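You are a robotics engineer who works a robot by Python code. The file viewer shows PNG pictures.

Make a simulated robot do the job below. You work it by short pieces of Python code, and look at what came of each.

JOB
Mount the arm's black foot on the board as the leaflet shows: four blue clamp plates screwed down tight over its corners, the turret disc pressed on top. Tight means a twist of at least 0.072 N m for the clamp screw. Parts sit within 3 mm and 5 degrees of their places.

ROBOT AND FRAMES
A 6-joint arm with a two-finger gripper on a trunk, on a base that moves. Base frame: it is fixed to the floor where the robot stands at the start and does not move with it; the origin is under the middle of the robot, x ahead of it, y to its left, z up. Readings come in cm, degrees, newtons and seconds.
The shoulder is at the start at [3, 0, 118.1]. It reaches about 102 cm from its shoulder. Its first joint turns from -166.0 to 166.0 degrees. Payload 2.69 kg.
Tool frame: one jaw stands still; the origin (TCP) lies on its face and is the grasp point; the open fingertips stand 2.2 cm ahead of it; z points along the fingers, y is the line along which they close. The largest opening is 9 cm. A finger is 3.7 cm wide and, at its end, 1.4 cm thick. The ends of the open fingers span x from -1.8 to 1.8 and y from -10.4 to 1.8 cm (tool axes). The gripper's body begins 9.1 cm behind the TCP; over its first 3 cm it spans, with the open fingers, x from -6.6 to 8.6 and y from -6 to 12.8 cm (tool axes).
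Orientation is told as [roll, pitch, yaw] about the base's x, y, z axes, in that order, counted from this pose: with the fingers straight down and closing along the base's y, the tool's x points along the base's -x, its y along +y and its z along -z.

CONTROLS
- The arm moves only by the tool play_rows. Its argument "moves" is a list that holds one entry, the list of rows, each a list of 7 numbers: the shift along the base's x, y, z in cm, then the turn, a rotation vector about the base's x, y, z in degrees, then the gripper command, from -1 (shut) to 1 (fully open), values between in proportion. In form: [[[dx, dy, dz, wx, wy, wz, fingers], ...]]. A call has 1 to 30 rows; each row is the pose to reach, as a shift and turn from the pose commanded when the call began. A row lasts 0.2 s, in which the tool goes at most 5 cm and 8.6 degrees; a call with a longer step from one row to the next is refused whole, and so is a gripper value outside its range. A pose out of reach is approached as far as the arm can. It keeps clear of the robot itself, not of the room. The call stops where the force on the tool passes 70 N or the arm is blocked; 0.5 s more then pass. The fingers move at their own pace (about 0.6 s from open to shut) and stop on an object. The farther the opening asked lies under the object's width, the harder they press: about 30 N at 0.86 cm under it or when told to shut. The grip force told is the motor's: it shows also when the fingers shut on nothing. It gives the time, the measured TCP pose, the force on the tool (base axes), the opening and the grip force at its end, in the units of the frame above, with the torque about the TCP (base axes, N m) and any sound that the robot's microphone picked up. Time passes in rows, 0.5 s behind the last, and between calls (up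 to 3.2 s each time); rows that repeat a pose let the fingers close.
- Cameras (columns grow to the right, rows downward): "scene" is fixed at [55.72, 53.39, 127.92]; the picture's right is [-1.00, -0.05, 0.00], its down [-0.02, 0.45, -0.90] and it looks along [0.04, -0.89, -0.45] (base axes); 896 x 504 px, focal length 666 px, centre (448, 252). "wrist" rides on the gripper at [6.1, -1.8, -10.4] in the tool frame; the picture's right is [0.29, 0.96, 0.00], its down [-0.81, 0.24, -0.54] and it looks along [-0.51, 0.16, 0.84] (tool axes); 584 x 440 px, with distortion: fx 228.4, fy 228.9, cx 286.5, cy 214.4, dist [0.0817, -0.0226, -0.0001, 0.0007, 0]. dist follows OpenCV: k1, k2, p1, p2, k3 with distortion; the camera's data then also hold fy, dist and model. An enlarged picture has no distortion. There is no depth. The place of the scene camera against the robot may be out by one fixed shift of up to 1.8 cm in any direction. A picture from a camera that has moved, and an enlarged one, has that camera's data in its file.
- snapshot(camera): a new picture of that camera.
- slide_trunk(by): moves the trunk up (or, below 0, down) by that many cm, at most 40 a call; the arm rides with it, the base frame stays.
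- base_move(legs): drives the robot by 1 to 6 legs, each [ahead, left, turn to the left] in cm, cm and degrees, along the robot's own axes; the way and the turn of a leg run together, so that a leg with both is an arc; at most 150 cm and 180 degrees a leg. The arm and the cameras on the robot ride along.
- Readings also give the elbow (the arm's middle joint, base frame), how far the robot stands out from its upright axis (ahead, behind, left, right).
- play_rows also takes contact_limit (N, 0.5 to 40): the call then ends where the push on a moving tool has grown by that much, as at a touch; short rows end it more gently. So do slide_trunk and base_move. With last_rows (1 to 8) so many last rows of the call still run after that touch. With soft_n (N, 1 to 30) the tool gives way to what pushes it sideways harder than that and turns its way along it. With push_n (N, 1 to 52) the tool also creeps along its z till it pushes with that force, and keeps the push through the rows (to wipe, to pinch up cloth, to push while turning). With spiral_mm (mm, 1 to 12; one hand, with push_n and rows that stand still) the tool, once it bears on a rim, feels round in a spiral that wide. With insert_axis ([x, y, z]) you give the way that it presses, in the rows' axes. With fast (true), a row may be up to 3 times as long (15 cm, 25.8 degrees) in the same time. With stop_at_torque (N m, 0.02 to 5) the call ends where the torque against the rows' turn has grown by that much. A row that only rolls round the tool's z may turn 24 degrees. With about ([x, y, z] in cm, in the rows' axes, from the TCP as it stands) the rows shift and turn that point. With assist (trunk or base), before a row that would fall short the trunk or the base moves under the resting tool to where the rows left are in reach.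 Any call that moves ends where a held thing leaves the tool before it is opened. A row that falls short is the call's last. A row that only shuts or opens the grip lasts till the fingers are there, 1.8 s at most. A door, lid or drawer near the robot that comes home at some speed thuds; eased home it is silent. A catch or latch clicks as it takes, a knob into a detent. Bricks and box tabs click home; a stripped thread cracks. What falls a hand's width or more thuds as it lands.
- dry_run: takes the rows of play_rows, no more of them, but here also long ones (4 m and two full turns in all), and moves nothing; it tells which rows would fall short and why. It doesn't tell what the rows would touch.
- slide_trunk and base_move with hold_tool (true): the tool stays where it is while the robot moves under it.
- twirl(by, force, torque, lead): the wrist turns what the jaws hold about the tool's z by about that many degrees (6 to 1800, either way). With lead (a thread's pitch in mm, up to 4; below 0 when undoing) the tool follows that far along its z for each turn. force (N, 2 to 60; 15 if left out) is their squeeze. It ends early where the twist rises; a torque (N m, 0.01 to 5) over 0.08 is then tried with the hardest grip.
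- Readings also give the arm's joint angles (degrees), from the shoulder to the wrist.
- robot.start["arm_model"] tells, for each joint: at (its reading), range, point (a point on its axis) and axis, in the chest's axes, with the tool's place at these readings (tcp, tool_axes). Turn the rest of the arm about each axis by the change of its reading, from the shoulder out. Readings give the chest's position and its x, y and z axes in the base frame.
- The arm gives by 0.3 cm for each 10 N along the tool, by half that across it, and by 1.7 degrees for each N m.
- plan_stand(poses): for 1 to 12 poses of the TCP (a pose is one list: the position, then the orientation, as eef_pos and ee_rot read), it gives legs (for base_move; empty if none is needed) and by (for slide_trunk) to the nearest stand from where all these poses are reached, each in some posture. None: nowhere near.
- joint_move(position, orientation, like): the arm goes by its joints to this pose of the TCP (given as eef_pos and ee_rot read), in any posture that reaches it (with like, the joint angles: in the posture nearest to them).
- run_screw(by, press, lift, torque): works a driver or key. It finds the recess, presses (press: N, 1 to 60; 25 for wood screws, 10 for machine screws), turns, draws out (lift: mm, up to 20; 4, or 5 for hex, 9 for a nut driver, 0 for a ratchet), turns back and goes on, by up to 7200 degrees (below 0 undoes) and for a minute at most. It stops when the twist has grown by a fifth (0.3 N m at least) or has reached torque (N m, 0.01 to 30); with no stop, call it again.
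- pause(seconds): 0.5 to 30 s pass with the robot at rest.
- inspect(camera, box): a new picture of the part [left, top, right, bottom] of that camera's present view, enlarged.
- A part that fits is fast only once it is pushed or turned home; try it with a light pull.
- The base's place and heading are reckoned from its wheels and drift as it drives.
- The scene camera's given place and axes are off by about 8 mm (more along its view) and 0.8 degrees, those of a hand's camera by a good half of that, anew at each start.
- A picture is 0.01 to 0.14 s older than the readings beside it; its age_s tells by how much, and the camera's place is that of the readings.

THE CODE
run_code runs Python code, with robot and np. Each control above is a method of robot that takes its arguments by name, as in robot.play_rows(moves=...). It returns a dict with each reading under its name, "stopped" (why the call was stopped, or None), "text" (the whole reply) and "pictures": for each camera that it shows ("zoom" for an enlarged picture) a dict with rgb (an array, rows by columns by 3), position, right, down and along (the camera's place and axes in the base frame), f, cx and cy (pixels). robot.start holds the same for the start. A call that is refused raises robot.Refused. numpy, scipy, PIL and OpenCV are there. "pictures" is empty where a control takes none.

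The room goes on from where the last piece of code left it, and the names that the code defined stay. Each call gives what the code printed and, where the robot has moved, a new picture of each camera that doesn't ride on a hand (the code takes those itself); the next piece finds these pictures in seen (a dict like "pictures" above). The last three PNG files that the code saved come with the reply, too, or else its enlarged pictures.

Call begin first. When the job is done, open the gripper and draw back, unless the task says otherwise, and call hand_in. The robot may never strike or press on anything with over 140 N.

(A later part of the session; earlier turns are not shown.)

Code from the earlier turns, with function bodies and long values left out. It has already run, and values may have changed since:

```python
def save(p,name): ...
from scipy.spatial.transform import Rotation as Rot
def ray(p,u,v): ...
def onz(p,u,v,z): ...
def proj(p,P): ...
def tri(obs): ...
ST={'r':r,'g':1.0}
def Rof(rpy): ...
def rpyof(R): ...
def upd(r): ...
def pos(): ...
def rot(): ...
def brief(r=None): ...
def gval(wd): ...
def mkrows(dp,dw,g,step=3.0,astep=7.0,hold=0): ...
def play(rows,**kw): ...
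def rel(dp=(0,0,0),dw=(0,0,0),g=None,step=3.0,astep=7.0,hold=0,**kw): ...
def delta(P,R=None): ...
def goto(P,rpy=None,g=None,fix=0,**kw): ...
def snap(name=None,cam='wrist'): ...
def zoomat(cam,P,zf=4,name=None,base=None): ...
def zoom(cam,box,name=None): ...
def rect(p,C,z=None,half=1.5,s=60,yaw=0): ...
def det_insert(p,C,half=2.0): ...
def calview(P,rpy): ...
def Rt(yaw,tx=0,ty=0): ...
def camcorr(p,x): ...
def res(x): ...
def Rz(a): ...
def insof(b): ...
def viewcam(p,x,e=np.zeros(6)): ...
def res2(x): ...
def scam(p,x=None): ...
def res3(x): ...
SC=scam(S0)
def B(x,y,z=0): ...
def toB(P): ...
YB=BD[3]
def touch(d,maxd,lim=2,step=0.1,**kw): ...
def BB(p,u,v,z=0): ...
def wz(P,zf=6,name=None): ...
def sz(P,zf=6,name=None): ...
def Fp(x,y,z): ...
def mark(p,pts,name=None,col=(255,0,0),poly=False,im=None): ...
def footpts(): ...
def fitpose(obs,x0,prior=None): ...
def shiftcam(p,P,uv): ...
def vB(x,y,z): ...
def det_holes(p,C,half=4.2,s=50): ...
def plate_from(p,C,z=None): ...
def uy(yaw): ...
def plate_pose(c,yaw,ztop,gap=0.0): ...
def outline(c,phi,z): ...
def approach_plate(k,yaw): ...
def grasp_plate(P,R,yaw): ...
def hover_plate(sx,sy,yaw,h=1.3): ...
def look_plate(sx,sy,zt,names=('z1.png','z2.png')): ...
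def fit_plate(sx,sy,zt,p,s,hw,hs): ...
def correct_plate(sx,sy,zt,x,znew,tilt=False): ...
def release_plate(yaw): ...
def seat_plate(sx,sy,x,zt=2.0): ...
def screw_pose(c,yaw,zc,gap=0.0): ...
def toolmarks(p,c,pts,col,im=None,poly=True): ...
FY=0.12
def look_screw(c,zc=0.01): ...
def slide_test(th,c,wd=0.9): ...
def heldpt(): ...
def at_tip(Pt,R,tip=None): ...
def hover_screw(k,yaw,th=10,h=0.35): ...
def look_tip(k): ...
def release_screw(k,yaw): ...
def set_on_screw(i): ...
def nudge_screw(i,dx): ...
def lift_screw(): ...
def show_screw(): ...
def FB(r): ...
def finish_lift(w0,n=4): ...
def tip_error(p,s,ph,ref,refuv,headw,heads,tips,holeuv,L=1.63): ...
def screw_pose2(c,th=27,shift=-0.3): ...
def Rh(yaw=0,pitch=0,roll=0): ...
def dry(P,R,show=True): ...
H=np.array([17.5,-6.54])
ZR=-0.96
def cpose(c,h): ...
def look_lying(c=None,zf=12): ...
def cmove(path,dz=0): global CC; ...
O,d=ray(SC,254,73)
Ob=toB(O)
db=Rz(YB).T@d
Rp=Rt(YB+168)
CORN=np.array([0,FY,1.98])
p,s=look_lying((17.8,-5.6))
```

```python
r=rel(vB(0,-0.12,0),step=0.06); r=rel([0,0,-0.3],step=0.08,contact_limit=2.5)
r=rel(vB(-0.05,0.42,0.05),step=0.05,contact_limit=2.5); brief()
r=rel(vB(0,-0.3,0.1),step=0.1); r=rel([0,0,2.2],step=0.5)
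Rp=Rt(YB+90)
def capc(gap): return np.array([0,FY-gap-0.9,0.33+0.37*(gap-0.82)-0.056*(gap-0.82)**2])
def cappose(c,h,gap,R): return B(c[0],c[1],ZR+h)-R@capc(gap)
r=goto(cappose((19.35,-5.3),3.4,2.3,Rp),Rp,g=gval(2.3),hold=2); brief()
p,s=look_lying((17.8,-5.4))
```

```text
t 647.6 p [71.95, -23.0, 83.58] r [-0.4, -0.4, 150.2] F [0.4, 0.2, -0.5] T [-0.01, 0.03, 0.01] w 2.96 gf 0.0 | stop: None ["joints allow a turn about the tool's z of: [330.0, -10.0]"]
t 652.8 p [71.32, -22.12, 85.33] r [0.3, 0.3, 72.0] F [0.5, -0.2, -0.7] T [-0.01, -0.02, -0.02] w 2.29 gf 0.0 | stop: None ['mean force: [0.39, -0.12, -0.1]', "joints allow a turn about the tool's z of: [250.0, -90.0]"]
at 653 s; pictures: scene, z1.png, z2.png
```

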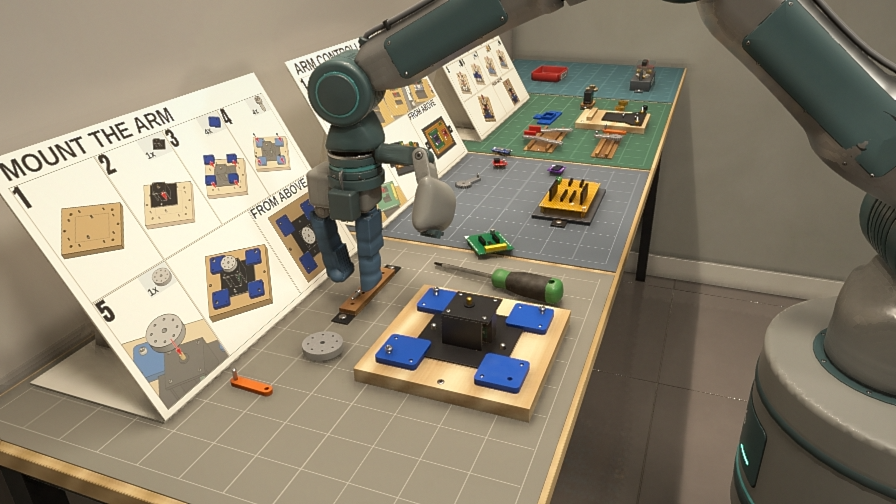

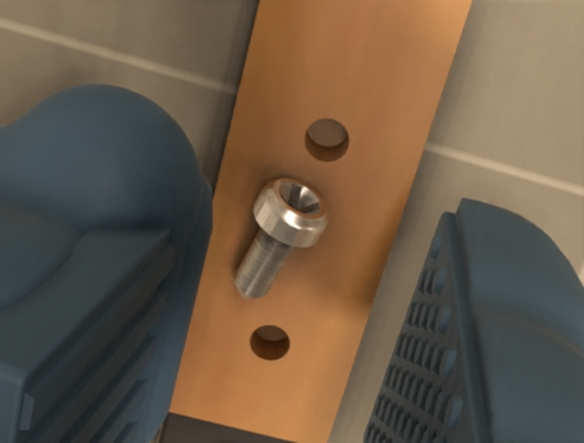

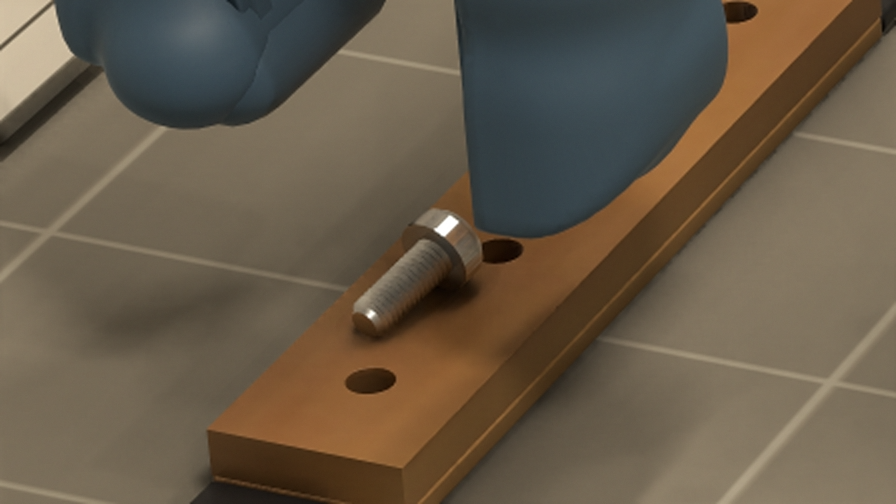

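```python
print('head',BB(p,291,214,ZR+0.45),BB(s,442,246,ZR+0.45),'tip',BB(p,251,281,ZR+0.22),BB(s,367,323,ZR+0.22),'holes',BB(p,269.5,342.5,ZR),BB(p,327,140,ZR))
tgt=cappose((19.3,-5.2),1.05,2.3,Rp)
r=rel(tgt+[0,0,0.8]-p['TP'],step=0.4,contact_limit=2.5); r=rel([0,0,-0.8],step=0.15,contact_limit=2.5); brief()
p,s=look_lying((17.8,-5.4)); print(toB(p['TP']+p['TR']@capc(2.3))-[0,0,ZR], toB(p['TP']+p['TR']@CORN)-[0,0,ZR])
```

```text
head [17.755 -5.58  -0.51 ] [17.762 -5.769 -0.51 ] tip [18.02  -4.421 -0.74 ] [17.947 -4.329 -0.74 ] holes [17.552 -3.47  -0.96 ] [17.543 -6.481 -0.96 ]
t 655.7 p [71.27, -22.09, 82.97] r [0.3, 0.3, 72.1] F [-0.5, 0.9, 0.4] T [0.01, 0.02, 0.04] w 2.29 gf 0.0 | stop: None ["joints allow a turn about the tool's z of: [250.0, -90.0]"]
[19.31  -5.308  1.066] [16.104 -5.312 -0.142]
at 656 s; pictures: scene, z1.png, z2.png
```

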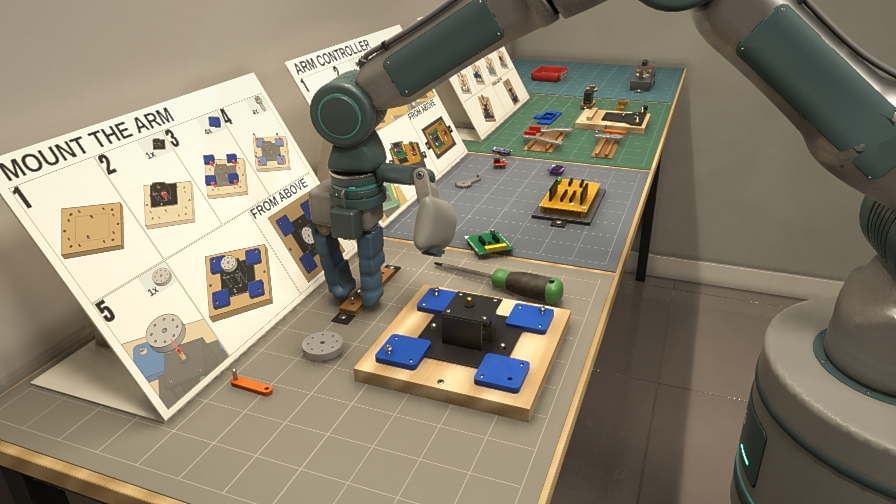

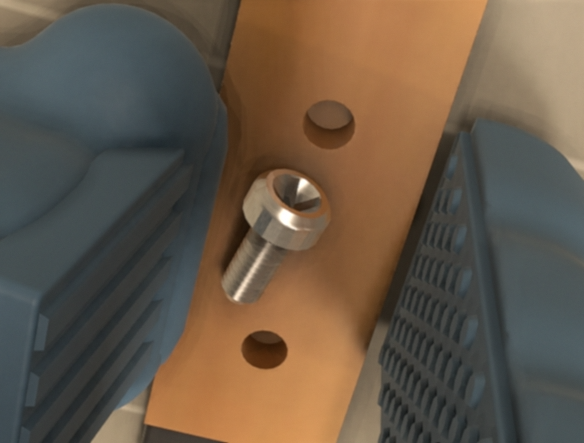

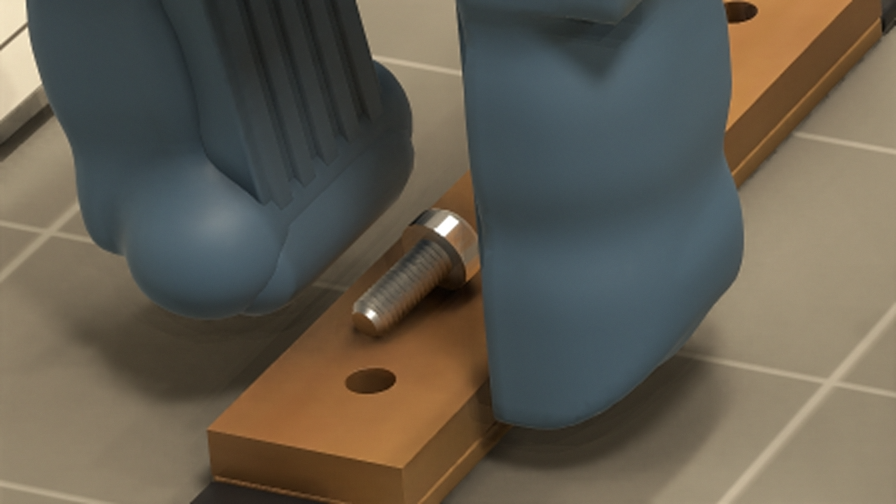

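```python
r=rel([0,0,-0.08],contact_limit=2.5)
r=rel(vB(-0.85,0,0),step=0.05,contact_limit=2.5); brief()
p,s=look_lying((17.5,-5.4)); print(toB(p['TP']+p['TR']@capc(2.3))-[0,0,ZR])
```

```text
t 659.9 p [70.43, -21.75, 82.93] r [0.2, 0.3, 72.1] F [-0.4, -0.9, 0.7] T [-0.04, -0.02, -0.01] w 2.29 gf 0.2 | stop: None ["joints allow a turn about the tool's z of: [250.0, -90.0]"]
[18.428 -5.212  1.   ]
at 660 s; pictures: scene, z1.png, z2.png
```

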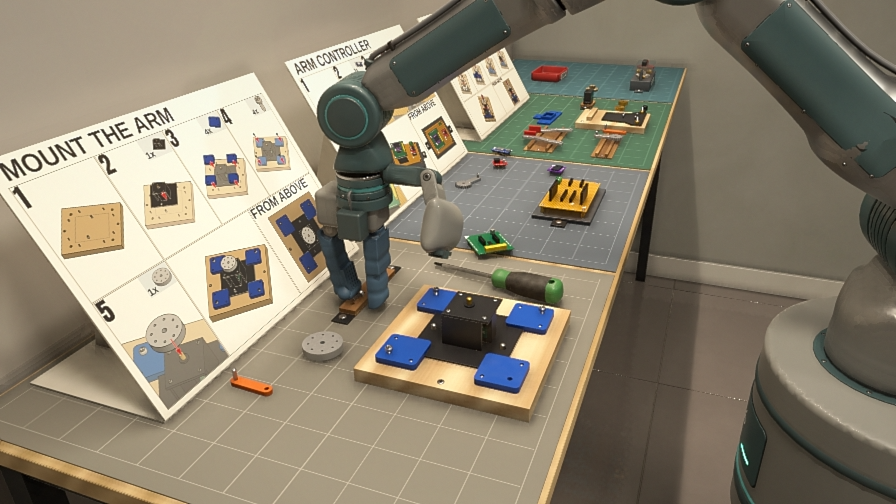

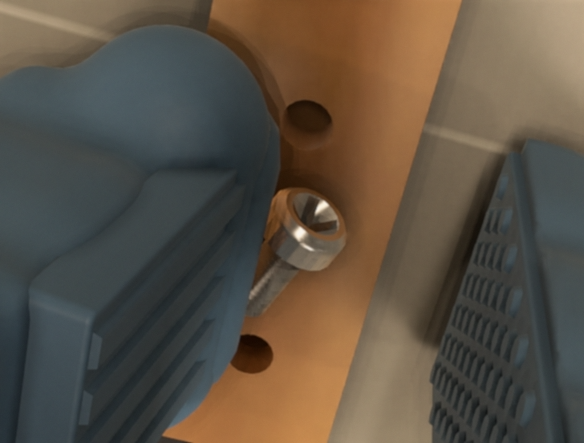

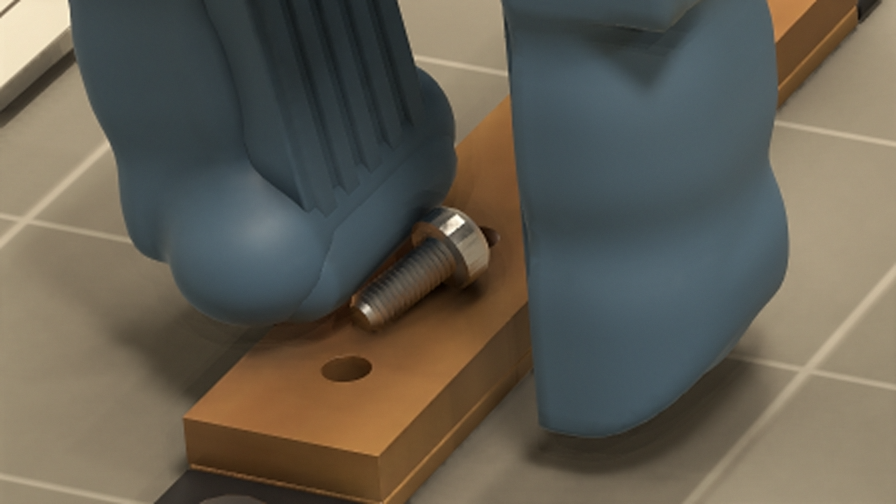

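```python
print('head',BB(s,451,246,ZR+0.45),'tip',BB(s,364,316,ZR+0.22))
r=rel(vB(-0.42,0,0),step=0.04,contact_limit=2.5); brief()
r=rel(vB(0.5,0,0.1),step=0.1); r=rel([0,0,2.3],step=0.5,hold=2)
p,s=look_lying((17.3,-5.4))
```

```text
head [17.287 -5.655 -0.51 ] tip [17.676 -4.311 -0.74 ]
t 662.4 p [70.0, -21.62, 82.81] r [0.2, 0.3, 72.1] F [0.3, -0.5, -0.4] T [0.01, 0.0, -0.01] w 2.29 gf 0.2 | stop: None ["joints allow a turn about the tool's z of: [250.0, -90.0]"]
at 665 s; pictures: scene, z1.png, z2.png
```

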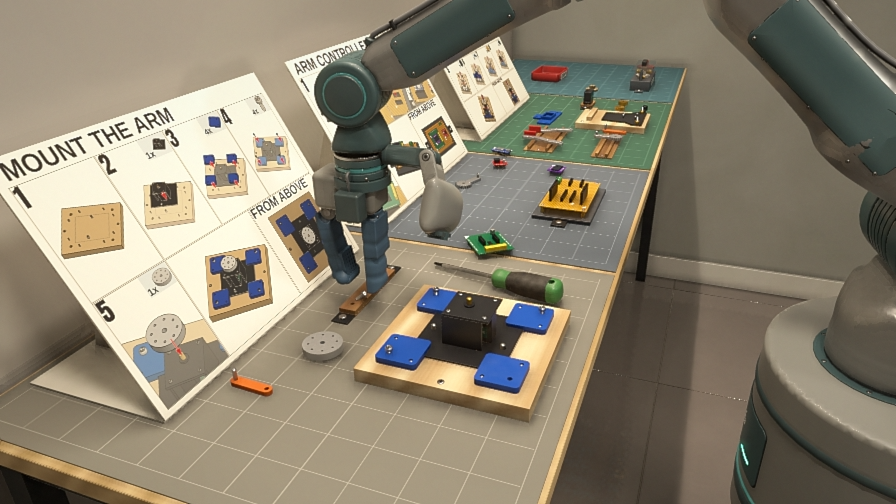

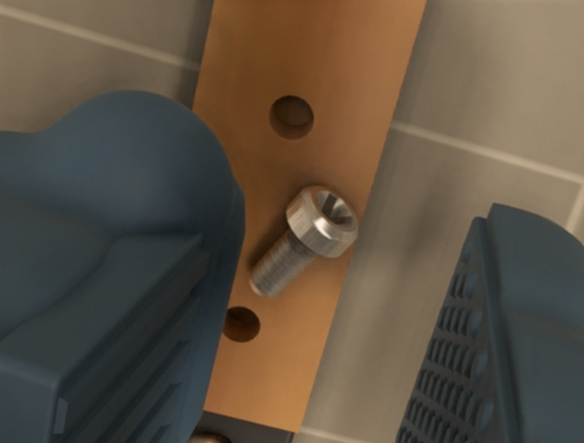

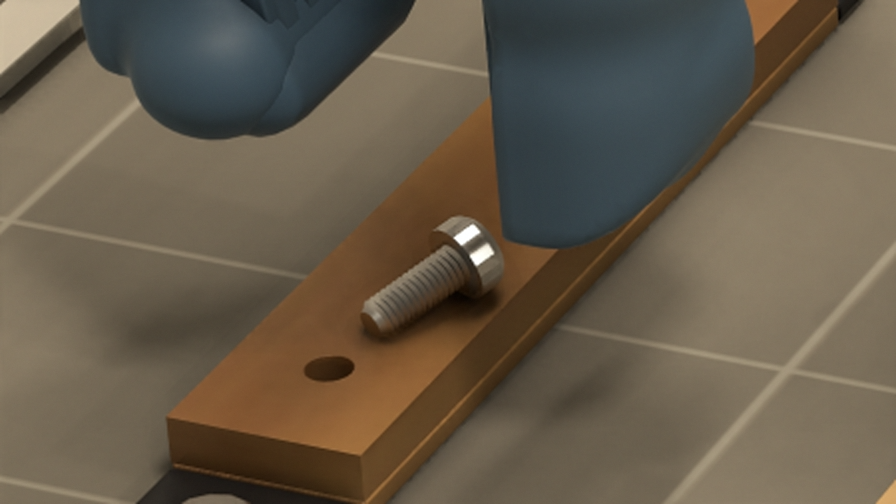

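```python
Xh,e1=tri([(p,322,221),(s,467,257)]); Xt,e2=tri([(p,263,281),(s,374,323)]); print(toB(Xh),e1,toB(Xt),e2)
print('head',BB(s,467,257,ZR+0.44),BB(p,322,221,ZR+0.44),'tip',BB(s,374,323,ZR+0.24),BB(p,263,281,ZR+0.24),'holes',BB(p,241,324,ZR),BB(p,291.5,117,ZR),BB(s,329,368.5,ZR))
LS=(p,s)
r=rel([0,0,7],step=2)
R=Rt(YB+90,-15)
def cp2(c,R,gap=2.3): return B(*c)-R@capc(gap)
r=goto(cp2((-7.0,13.2,10),R),R); r=goto(cp2((-7.0,13.2,2),R),R,step=2)
for h in (0.75,0.5,0.0,-0.6):
    r=goto(cp2((-7.0,12.9,h),R),R,step=0.6,hold=1)
    r=touch(vB(0,-1,0),1.8,2.0,step=0.07); q=wz(B(-7,9,0),6)
    print(h,toB(q['TP']+q['TR']@capc(2.3)),r['wrist_force'],bool(r['stopped']))
    r=rel(vB(0,0.8,0),step=0.4)
```

```text
[16.78  -5.523 -0.482] [0.009, 0.009] [17.322 -4.341 -0.785] [0.026, 0.026]
head [16.822 -5.579 -0.52 ] [16.77  -5.512 -0.52 ] tip [17.293 -4.243 -0.72 ] [17.3   -4.386 -0.72 ] holes [17.444 -3.547 -0.96 ] [17.455 -6.557 -0.96 ] [17.506 -3.558 -0.96 ]
0.75 [-7.176 11.508  0.613] [0.3, -1.1, -0.4] True
0.5 [-7.007 11.57   0.598] [0.6, 1.7, 2.4] True
0.0 [-7.048 11.85   0.192] [-0.3, 2.5, -0.2] True
-0.6 [-7.024 11.853 -0.63 ] [0.3, -0.6, 0.0] True
at 696 s; pictures: scene, 851_zoom.png, 855_zoom.png, 859_zoom.png
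```

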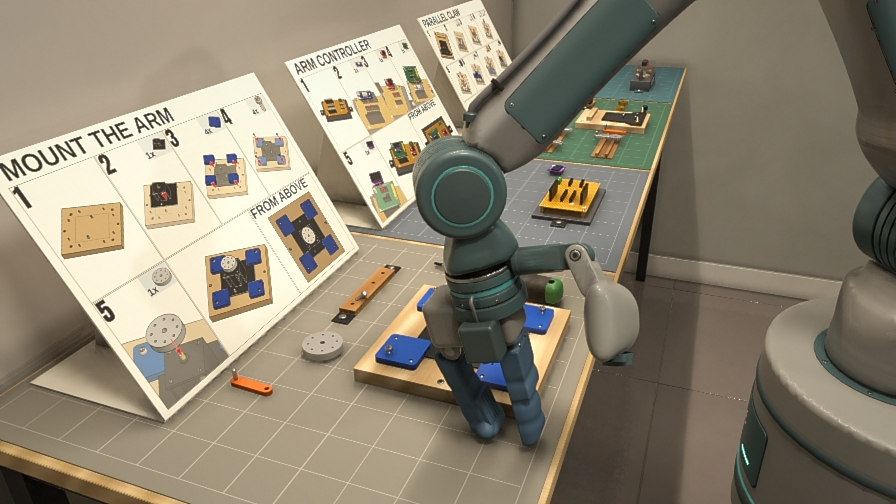

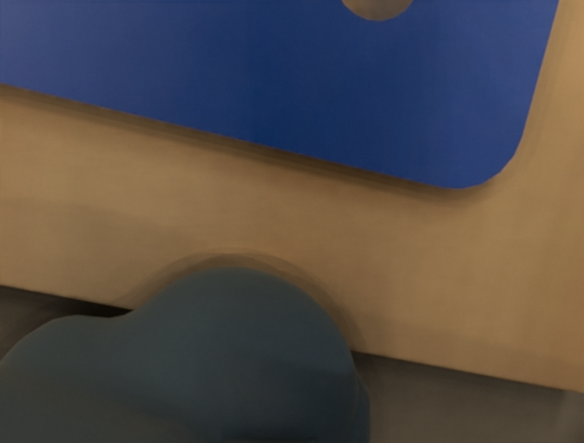

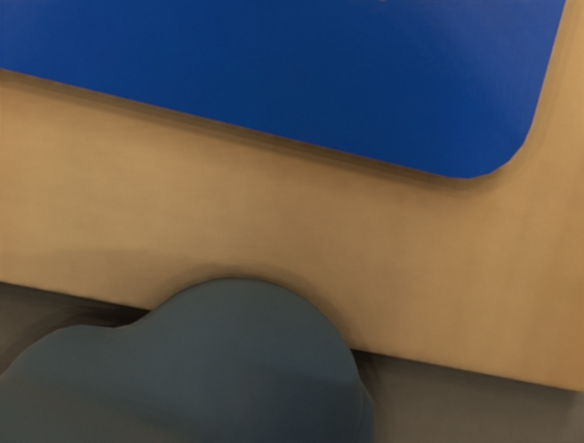

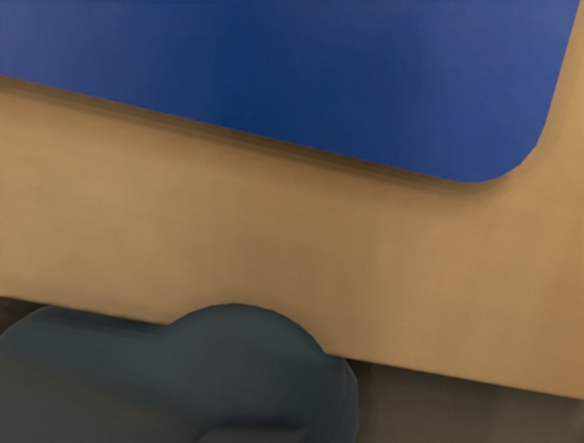

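```python
r=rel([0,0,10],step=2)
Rp=Rt(YB); CORN=np.array([1.8,FY,1.98])
def cp3(x,y,h): return B(x,y,ZR+h)-Rp@CORN
r=goto(B(12,0,11),Rt(YB+20),g=gval(3.0)); r=goto(cp3(18.1,-4.8,7),Rp); r=goto(cp3(18.1,-4.8,1.4),Rp,step=1.5,hold=1)
p=wz(B(17,-5,-0.6),5); r=rel(cp3(18.1,-4.8,0.2)-p['TP'],step=0.15,contact_limit=2.5); brief()
p,s=look_lying((17.6,-5.0)); print(toB(p['TP']+p['TR']@CORN)-[0,0,ZR])
```

```text
t 705.6 p [74.86, -22.88, 83.34] r [-0.2, -0.2, -17.9] F [-0.1, 0.7, 0.4] T [0.02, -0.01, 0.0] w 2.97 gf 0.1 | stop: None ["joints allow a turn about the tool's z of: [160.0, -180.0]"]
[18.158 -4.803  0.154]
at 706 s; pictures: scene, z1.png, z2.png
```

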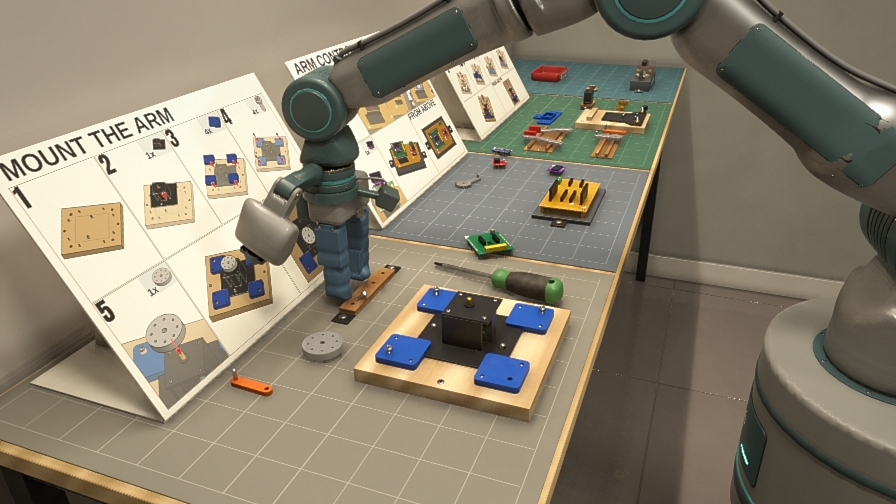

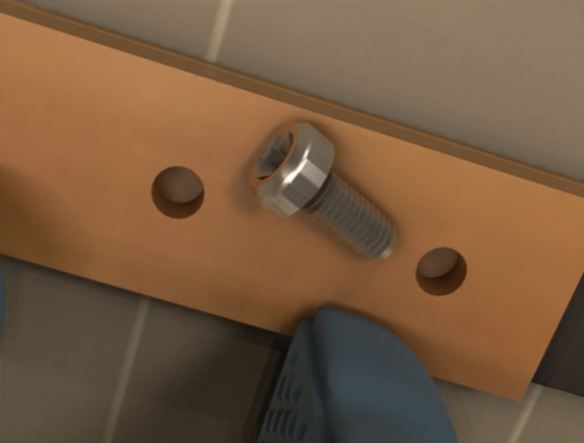

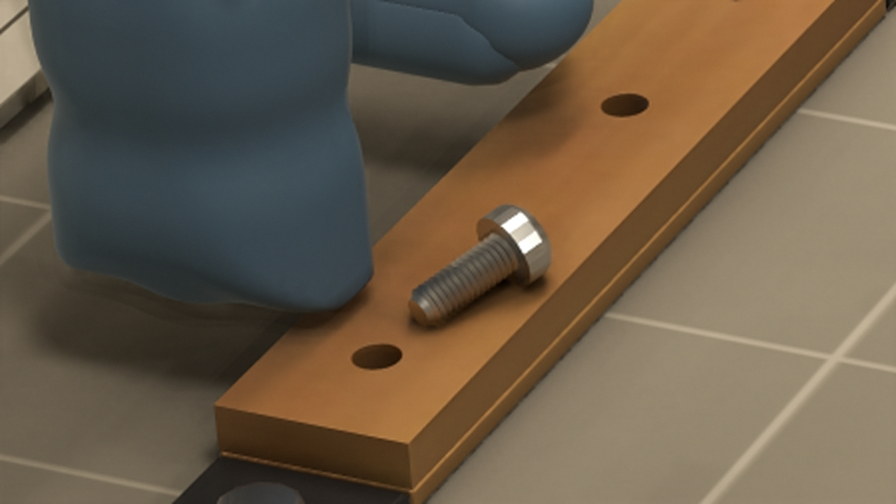

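```python
r=rel(vB(-0.85,0.05,0),step=0.05,contact_limit=2.5); brief()
p,s=look_lying((17.6,-5.0)); print(toB(p['TP']+p['TR']@CORN)-[0,0,ZR])
```

```text
t 709.6 p [73.9, -22.55, 83.57] r [-0.2, -0.2, -17.9] F [0.5, -0.4, -0.1] T [0.02, -0.01, -0.01] w 2.97 gf 0.1 | stop: None ["joints allow a turn about the tool's z of: [160.0, -180.0]"]
[17.142 -4.763  0.334]
at 710 s; pictures: scene, z1.png, z2.png
```

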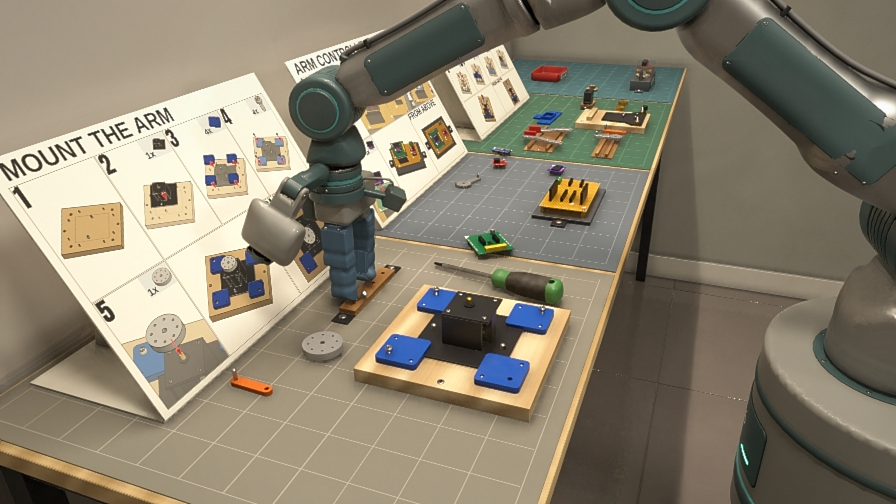

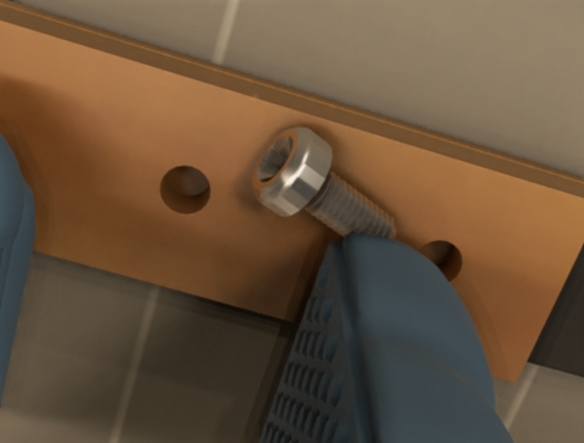

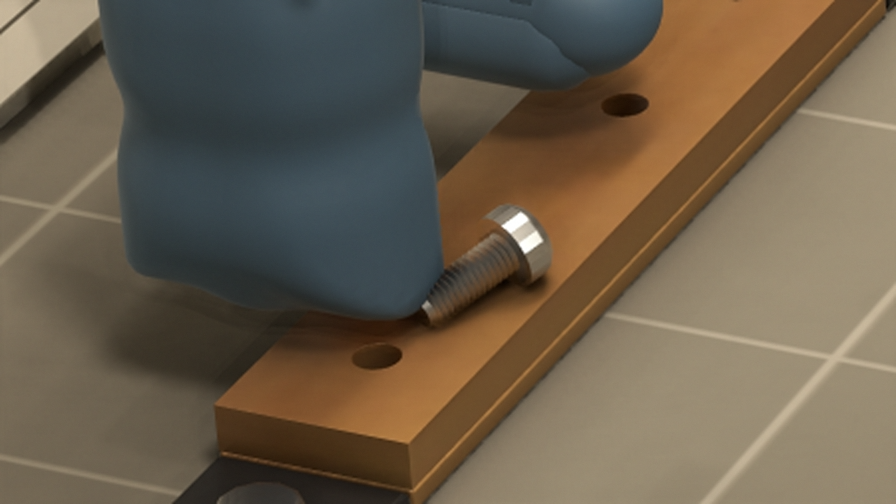

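```python
r=rel(vB(0.35,0,0),step=0.1); r=touch([0,0,-1],0.5,2,step=0.04); brief(); r=rel([0,0,0.1])
r=rel(vB(-0.6,0.0,0),step=0.04,contact_limit=2.5); brief()
p,s=look_lying((17.6,-5.0)); print(toB(p['TP']+p['TR']@CORN)-[0,0,ZR])
```

```text
t 712.8 p [74.37, -22.76, 83.35] r [-0.2, -0.2, -17.9] F [-0.1, -0.1, 1.3] T [0.03, 0.02, 0.01] w 2.97 gf 0.0 | stop: stopped in row 8: the force on the tool changed by as much as was asked; the commanded pose now lies on the row's line, as far along as the tool got ["joints allow a turn about the tool's z of: [160.0, -180.0]", "stopped in row 8: the force on the tool changed by as much as was asked; the commanded pose now lies on the row's line, as far along as the tool got"]
t 716.9 p [73.66, -22.56, 83.28] r [-0.2, -0.2, -17.9] F [-0.3, -0.3, -0.5] T [0.02, -0.02, 0.0] w 2.97 gf 0.0 | stop: None ["joints allow a turn about the tool's z of: [160.0, -180.0]"]
[16.901 -4.814  0.154]
at 717 s; pictures: scene, z1.png, z2.png
```

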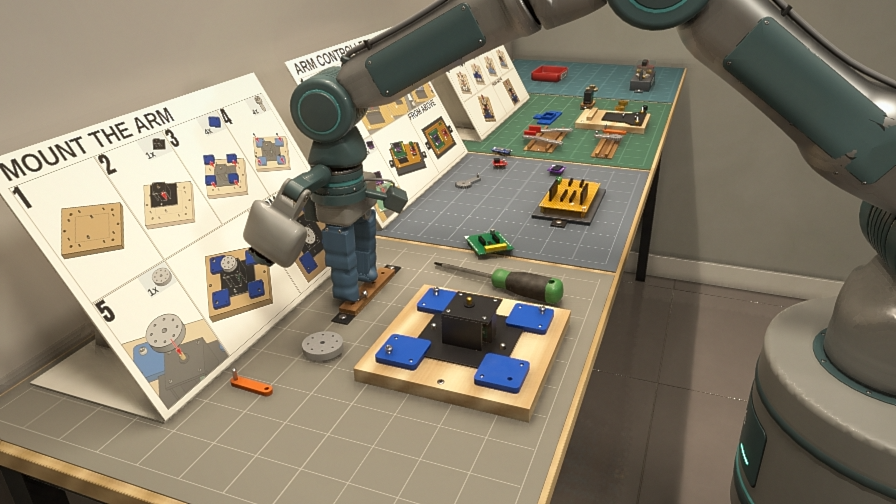

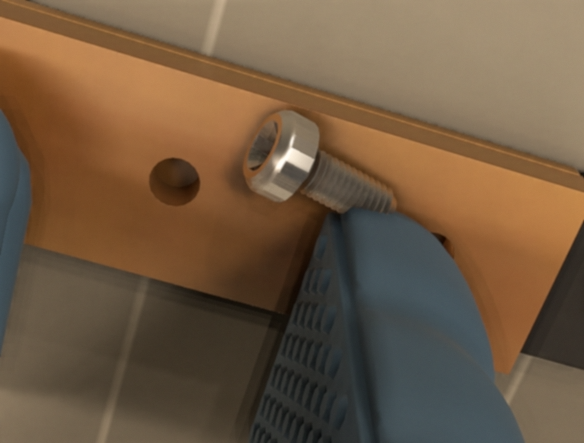

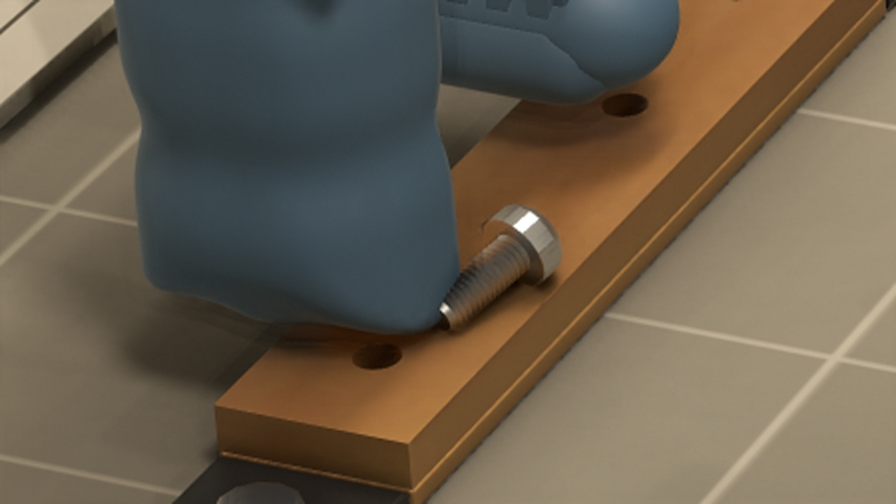

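```python
r=rel(vB(-0.26,0.03,0),step=0.03,contact_limit=2.5); brief()
r=rel(vB(0.5,0,0.1),step=0.1); r=rel(vB(0,2,2.6),step=0.5,hold=2)
p,s=look_lying((17.2,-5.0))
```

```text
t 718.9 p [73.43, -22.3, 83.3] r [-0.2, -0.2, -17.9] F [-0.6, 0.9, 0.2] T [-0.04, 0.0, 0.01] w 2.97 gf 0.1 | stop: None ["joints allow a turn about the tool's z of: [160.0, -180.0]"]
at 722 s; pictures: scene, z1.png, z2.png
```

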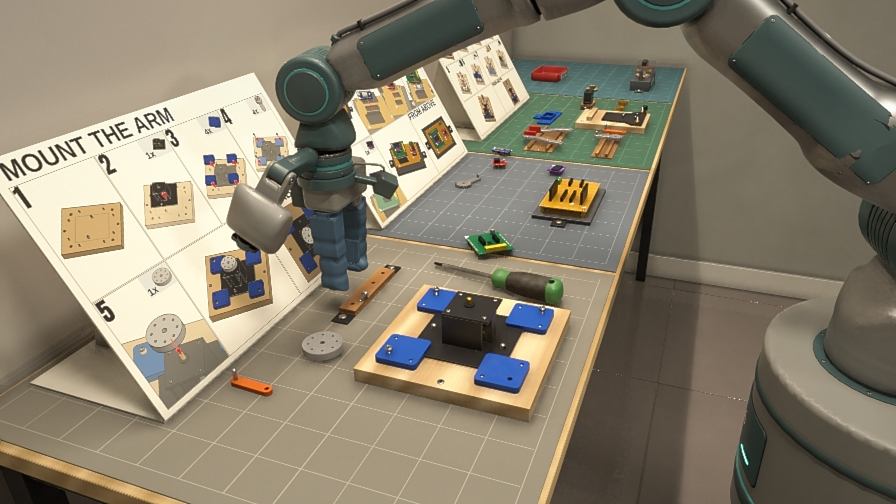

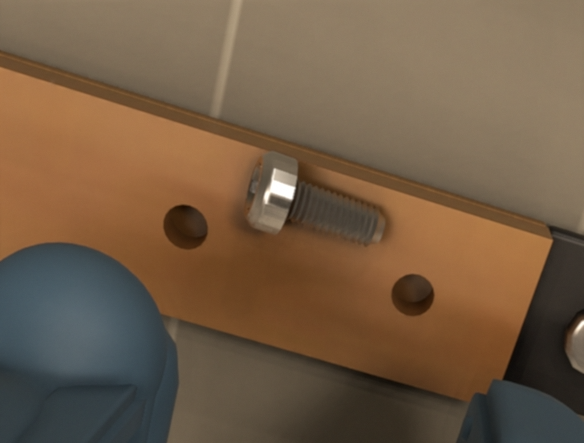

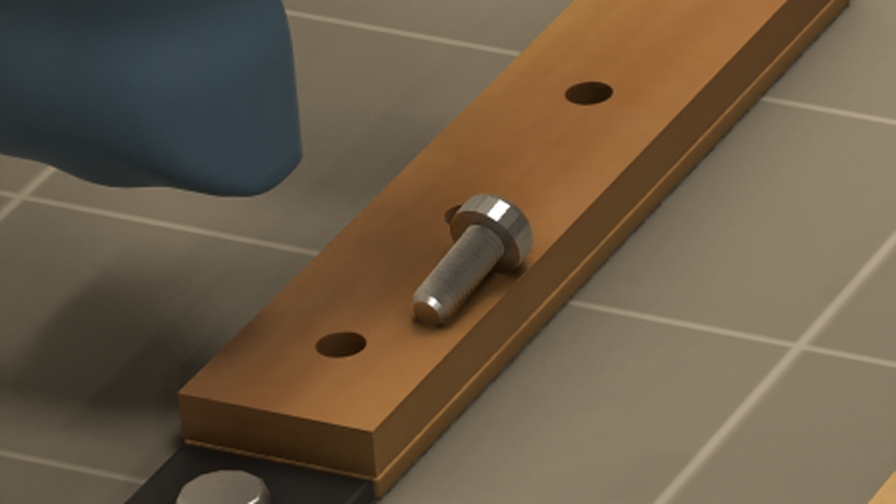

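```python
Xh,e1=tri([(p,273,193),(s,492,235)]); Xt,e2=tri([(p,383,228),(s,428,311)]); print(toB(Xh),e1,toB(Xt),e2)
print('head',BB(s,492,235,ZR+0.44),BB(p,273,193,ZR+0.44),'tip',BB(s,428,311,ZR+0.23),BB(p,383,228,ZR+0.23),'holes',BB(p,413,295,ZR),BB(p,185,227,ZR),BB(s,341,344.5,ZR),'edge',BB(s,373,432,ZR))
hd=0.5*(toB(Xh)+BB(s,492,235,ZR+0.44))
r=rel([0,0,6],step=2)
Rg=Rt(YB+90,-1.0)
def gp(gapx,h): return B(hd[0]-0.45-gapx,hd[1],ZR+0.44+h)-Rg@np.array([-1.0,FY,0.8])
r=goto(gp(0.3,8),Rg,g=gval(1.6)); r=goto(gp(0.3,2.4),Rg,step=1.5,hold=1)
p=wz(B(17,-5,-0.6),5); r=rel(gp(0.25,0.45)-p['TP'],step=0.15,contact_limit=2.5); brief()
p,s=look_lying((17.0,-5.3)); print(Rz(YB).T@(p['TP']-gp(0,0)))
```

```text
[16.664 -5.572 -0.508] [0.009, 0.009] [16.74  -4.174 -0.723] [0.005, 0.005]
head [16.665 -5.591 -0.52 ] [16.676 -5.569 -0.52 ] tip [16.741 -4.185 -0.73 ] [16.746 -4.172 -0.73 ] holes [17.519 -3.548 -0.96 ] [17.518 -6.56  -0.96 ] [17.507 -3.56  -0.96 ] edge [16.297 -2.052 -0.96 ]
t 730.9 p [70.79, -23.35, 82.98] r [1.0, 0.1, 72.4] F [-0.6, -0.1, -0.3] T [-0.02, -0.05, -0.03] w 1.57 gf 0.1 | stop: None ["joints allow a turn about the tool's z of: [250.0, -90.0]"]
[-0.165 -0.037  0.562]
at 731 s; pictures: scene, z1.png, z2.png
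```

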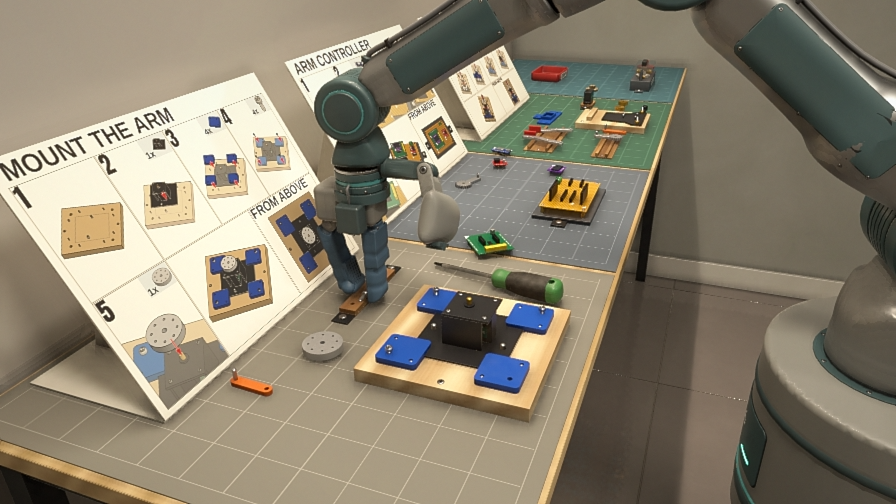

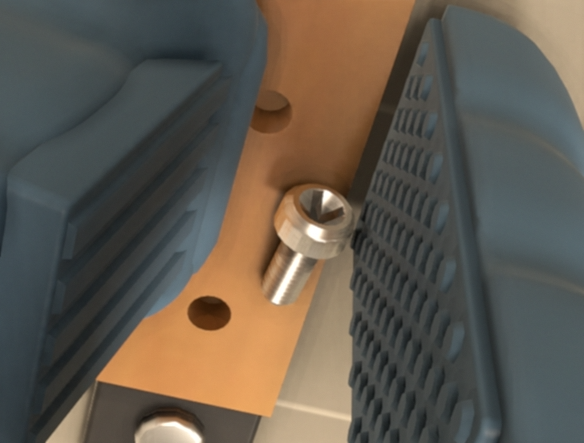

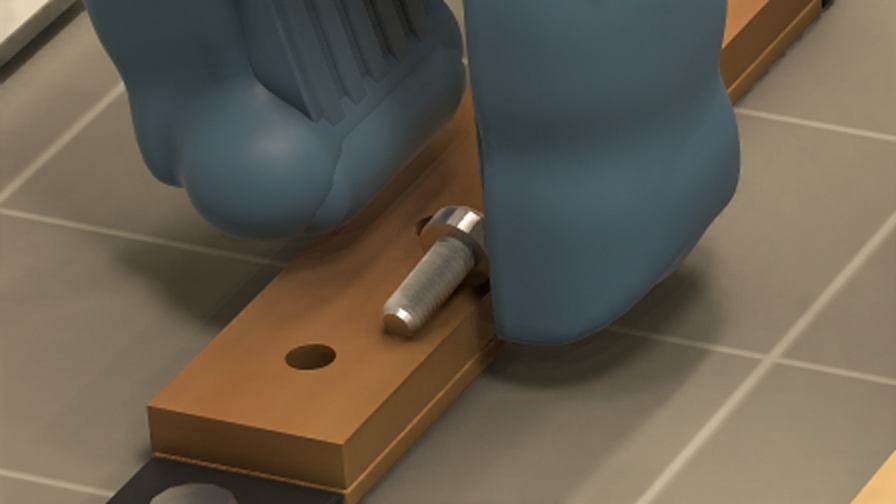

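```python
r=rel(vB(0.08,0,0),g=gval(1.15),hold=4)
r=touch([0,0,-1],0.8,2.0,step=0.04); brief()
p,s=look_lying((17.0,-5.3)); save(s,'z3.png'); print(Rz(YB).T@(p['TP']-gp(0,0)))
r=rel([0,0,0],g=gval(0.8),hold=4); brief()
r=touch([0,0,-1],0.2,2.0,step=0.03); brief()
p,s=look_lying((17.0,-5.3)); print(Rz(YB).T@(p['TP']-gp(0,0)))
```

```text
t 736.1 p [70.64, -23.22, 82.46] r [1.1, 0.1, 72.3] F [-1.1, -0.1, 1.9] T [-0.01, -0.03, -0.01] w 1.11 gf 0.1 | stop: stopped in row 16: the force on the tool changed by as much as was asked; the commanded pose now lies on the row's line, as far along as the tool got ["joints allow a turn about the tool's z of: [250.0, -90.0]", "stopped in row 16: the force on the tool changed by as much as was asked; the commanded pose now lies on the row's line, as far along as the tool got"]
[-0.258  0.046 -0.041]
t 737.2 p [70.67, -23.2, 82.45] r [1.2, 0.1, 71.9] F [-0.4, 0.2, 0.7] T [0.01, -0.03, -0.01] w 0.82 gf 2.8 | stop: None ['mean force: [-0.59, 0.05, 1.54]', "joints allow a turn about the tool's z of: [250.0, -90.0]"]
t 739.4 p [70.88, -23.32, 82.45] r [1.2, 0.1, 71.9] F [-0.9, 0.1, 1.3] T [0.01, -0.04, 0.0] w 0.82 gf 3.0 | stop: stopped in row 7: the force on the tool changed by as much as was asked; the commanded pose now lies on the row's line, as far along as the tool got ["joints allow a turn about the tool's z of: [250.0, -90.0]", "stopped in row 7: the force on the tool changed by as much as was asked; the commanded pose now lies on the row's line, as far along as the tool got"]
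[-0.074  0.04   0.07 ]
at 739 s; pictures: scene, z3.png, z1.png, z2.png
```

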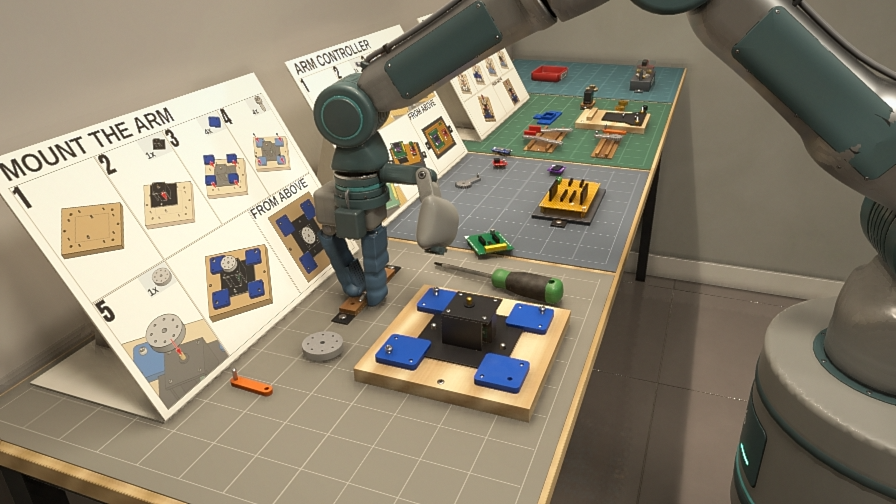

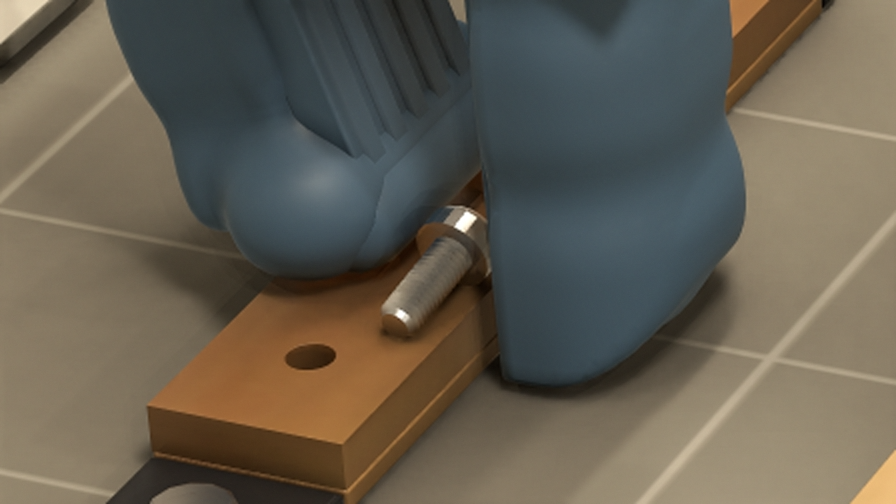

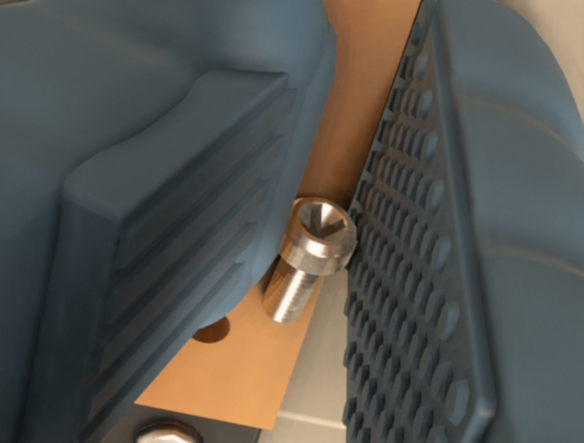

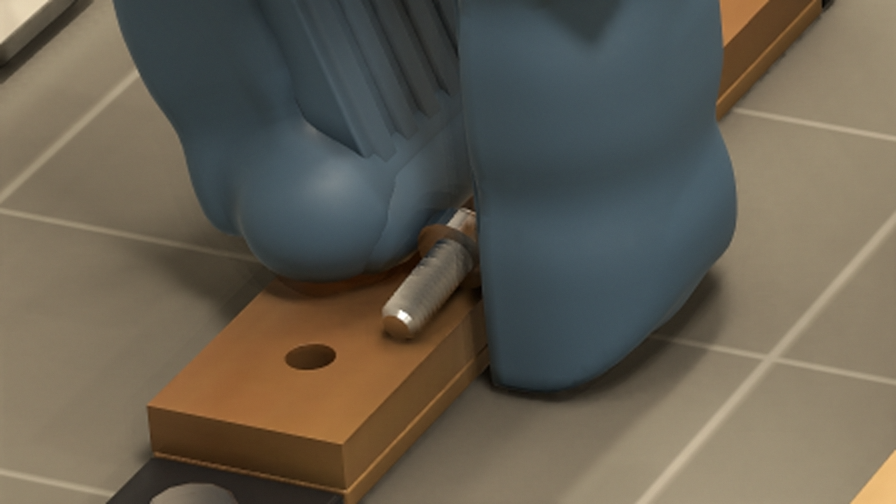

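```python
r=rel([0,0,0.03],g=gval(0.4),hold=5); brief(); w0=r['grip_width']
r=rel([0,0,0.35],step=0.07,hold=6); brief()
p,s=look_lying((17.0,-5.3)); save(s,'z3.png')
if abs(r['grip_width']-w0)<0.04:
    r=rel([0,0,1.5],step=0.2,hold=6); brief()
    p=wz(pos()+rot()@np.array([-1.5,-0.3,0.8]),6,'z1.png'); s=sz(pos()+rot()@np.array([-1.5,-0.3,0.8]),12,'z2.png')
```

```text
t 740.9 p [70.91, -23.32, 82.42] r [1.3, 0.2, 71.9] F [0.6, 0.1, 0.2] T [-0.03, -0.04, 0.01] w 0.82 gf 21.1 | stop: None ['mean force: [0.07, 0.06, -0.06]', "joints allow a turn about the tool's z of: [250.0, -90.0]"]
t 743.2 p [70.72, -23.3, 82.7] r [1.3, 0.2, 71.9] F [-0.5, -0.4, -0.1] T [0.0, -0.03, 0.01] w 0.82 gf 21.3 | stop: None ['mean force: [-0.08, 0.25, 0.07]', "joints allow a turn about the tool's z of: [250.0, -90.0]"]
t 746.1 p [70.68, -23.38, 84.19] r [1.3, 0.2, 71.9] F [0.4, -0.6, 0.6] T [0.0, 0.0, -0.01] w 0.82 gf 21.1 | stop: None ['mean force: [-0.1, -0.04, -0.25]', "joints allow a turn about the tool's z of: [250.0, -90.0]"]
at 746 s; pictures: scene, z3.png, z1.png, z2.png
```

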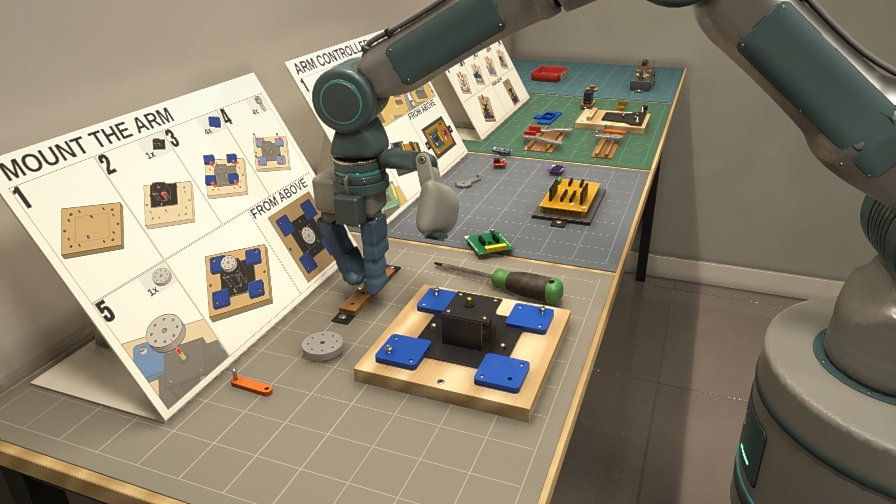

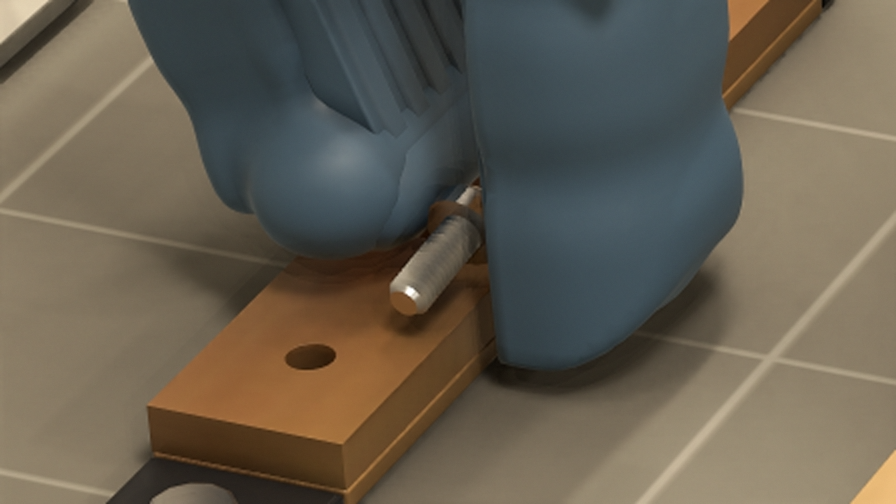

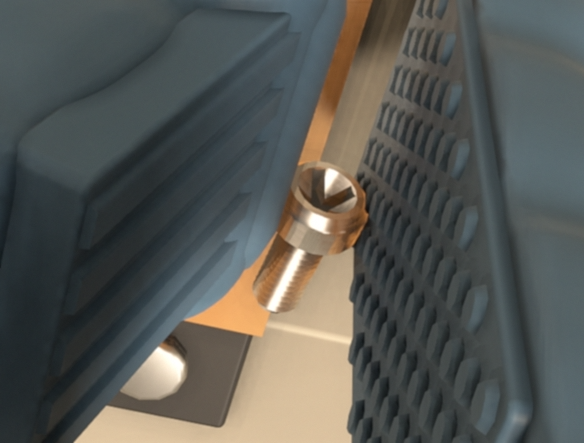

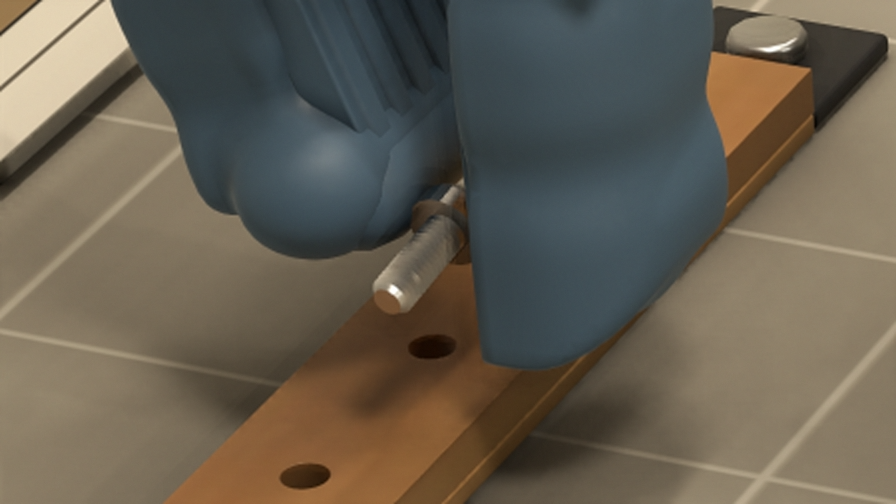

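```python
def intool(p,X): return p['TR'].T@(X-p['TP'])
Xt,e=tri([(p,275,294),(s,387,301)]); print('tip',intool(p,Xt),e)
Xh,e=tri([(p,318,232),(s,441,229)]); print('head underside',intool(p,Xh),e)
r=rel([0,0,6],step=1.5)
R=Rot.from_rotvec(Rz(YB+27)@np.array([40,0,0]),degrees=True).as_matrix()@Rt(YB+108,0)
d=dry(B(9,5,9),R)
r=goto(B(9,5,9),R,step=2,astep=6,hold=2); brief(); print(r['joint angles'])
hp=pos()+rot()@np.array([-1.5,-0.3,0.8])
p=wz(hp,6,'z1.png'); s=sz(hp,12,'z2.png')
AM=robot.start['arm_model']
def fk(q):
    R=np.eye(3);t=np.zeros(3);pts=[]
    for i in range(7):
        a=np.array(AM['axis'][i]);c=np.array(AM['point'][i]); pts.append(R@c+t)
        if np.linalg.norm(a)<0.5: continue
        Q=Rot.from_rotvec(a/np.linalg.norm(a)*(q[i]-AM['at'][i]),degrees=True).as_matrix()
        t=R@(c-Q@c)+t; R=R@Q
    return R@np.array(AM['tcp'])+t,R@np.array(AM['tool_axes']).T,pts
def chest(r=None):
    r=r or ST['r']; return np.array(r['chest position']),np.array(r['chest axes']).T
c0,C0=chest(); P_,R_,pts=fk(r['joint angles']); print(c0+C0@P_,pos(),np.abs(C0@R_-rot()).max())
```

```text
tip [-2.43  -0.52   0.989] [0.039, 0.039]
head underside [-1.342 -0.379  0.643] [0.052, 0.052]
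every row is in reach
t 749.7 p [67.53, -10.08, 91.28] r [7.1, -39.8, 87.5] F [0.0, -0.4, -0.1] T [0.0, 0.01, 0.03] w 0.82 gf 21.1 | stop: None ['mean force: [-0.15, 0.69, 0.23]', "joints allow a turn about the tool's z of: [280.0, -50.0]"]
[-6.6, 39.5, 0.0, 80.5, 38.4, 78.8, -115.6]
[67.521 -9.722 91.389] [ 67.53 -10.08  91.28] 0.0018097113646660112
at 750 s; pictures: scene, z1.png, z2.png
```

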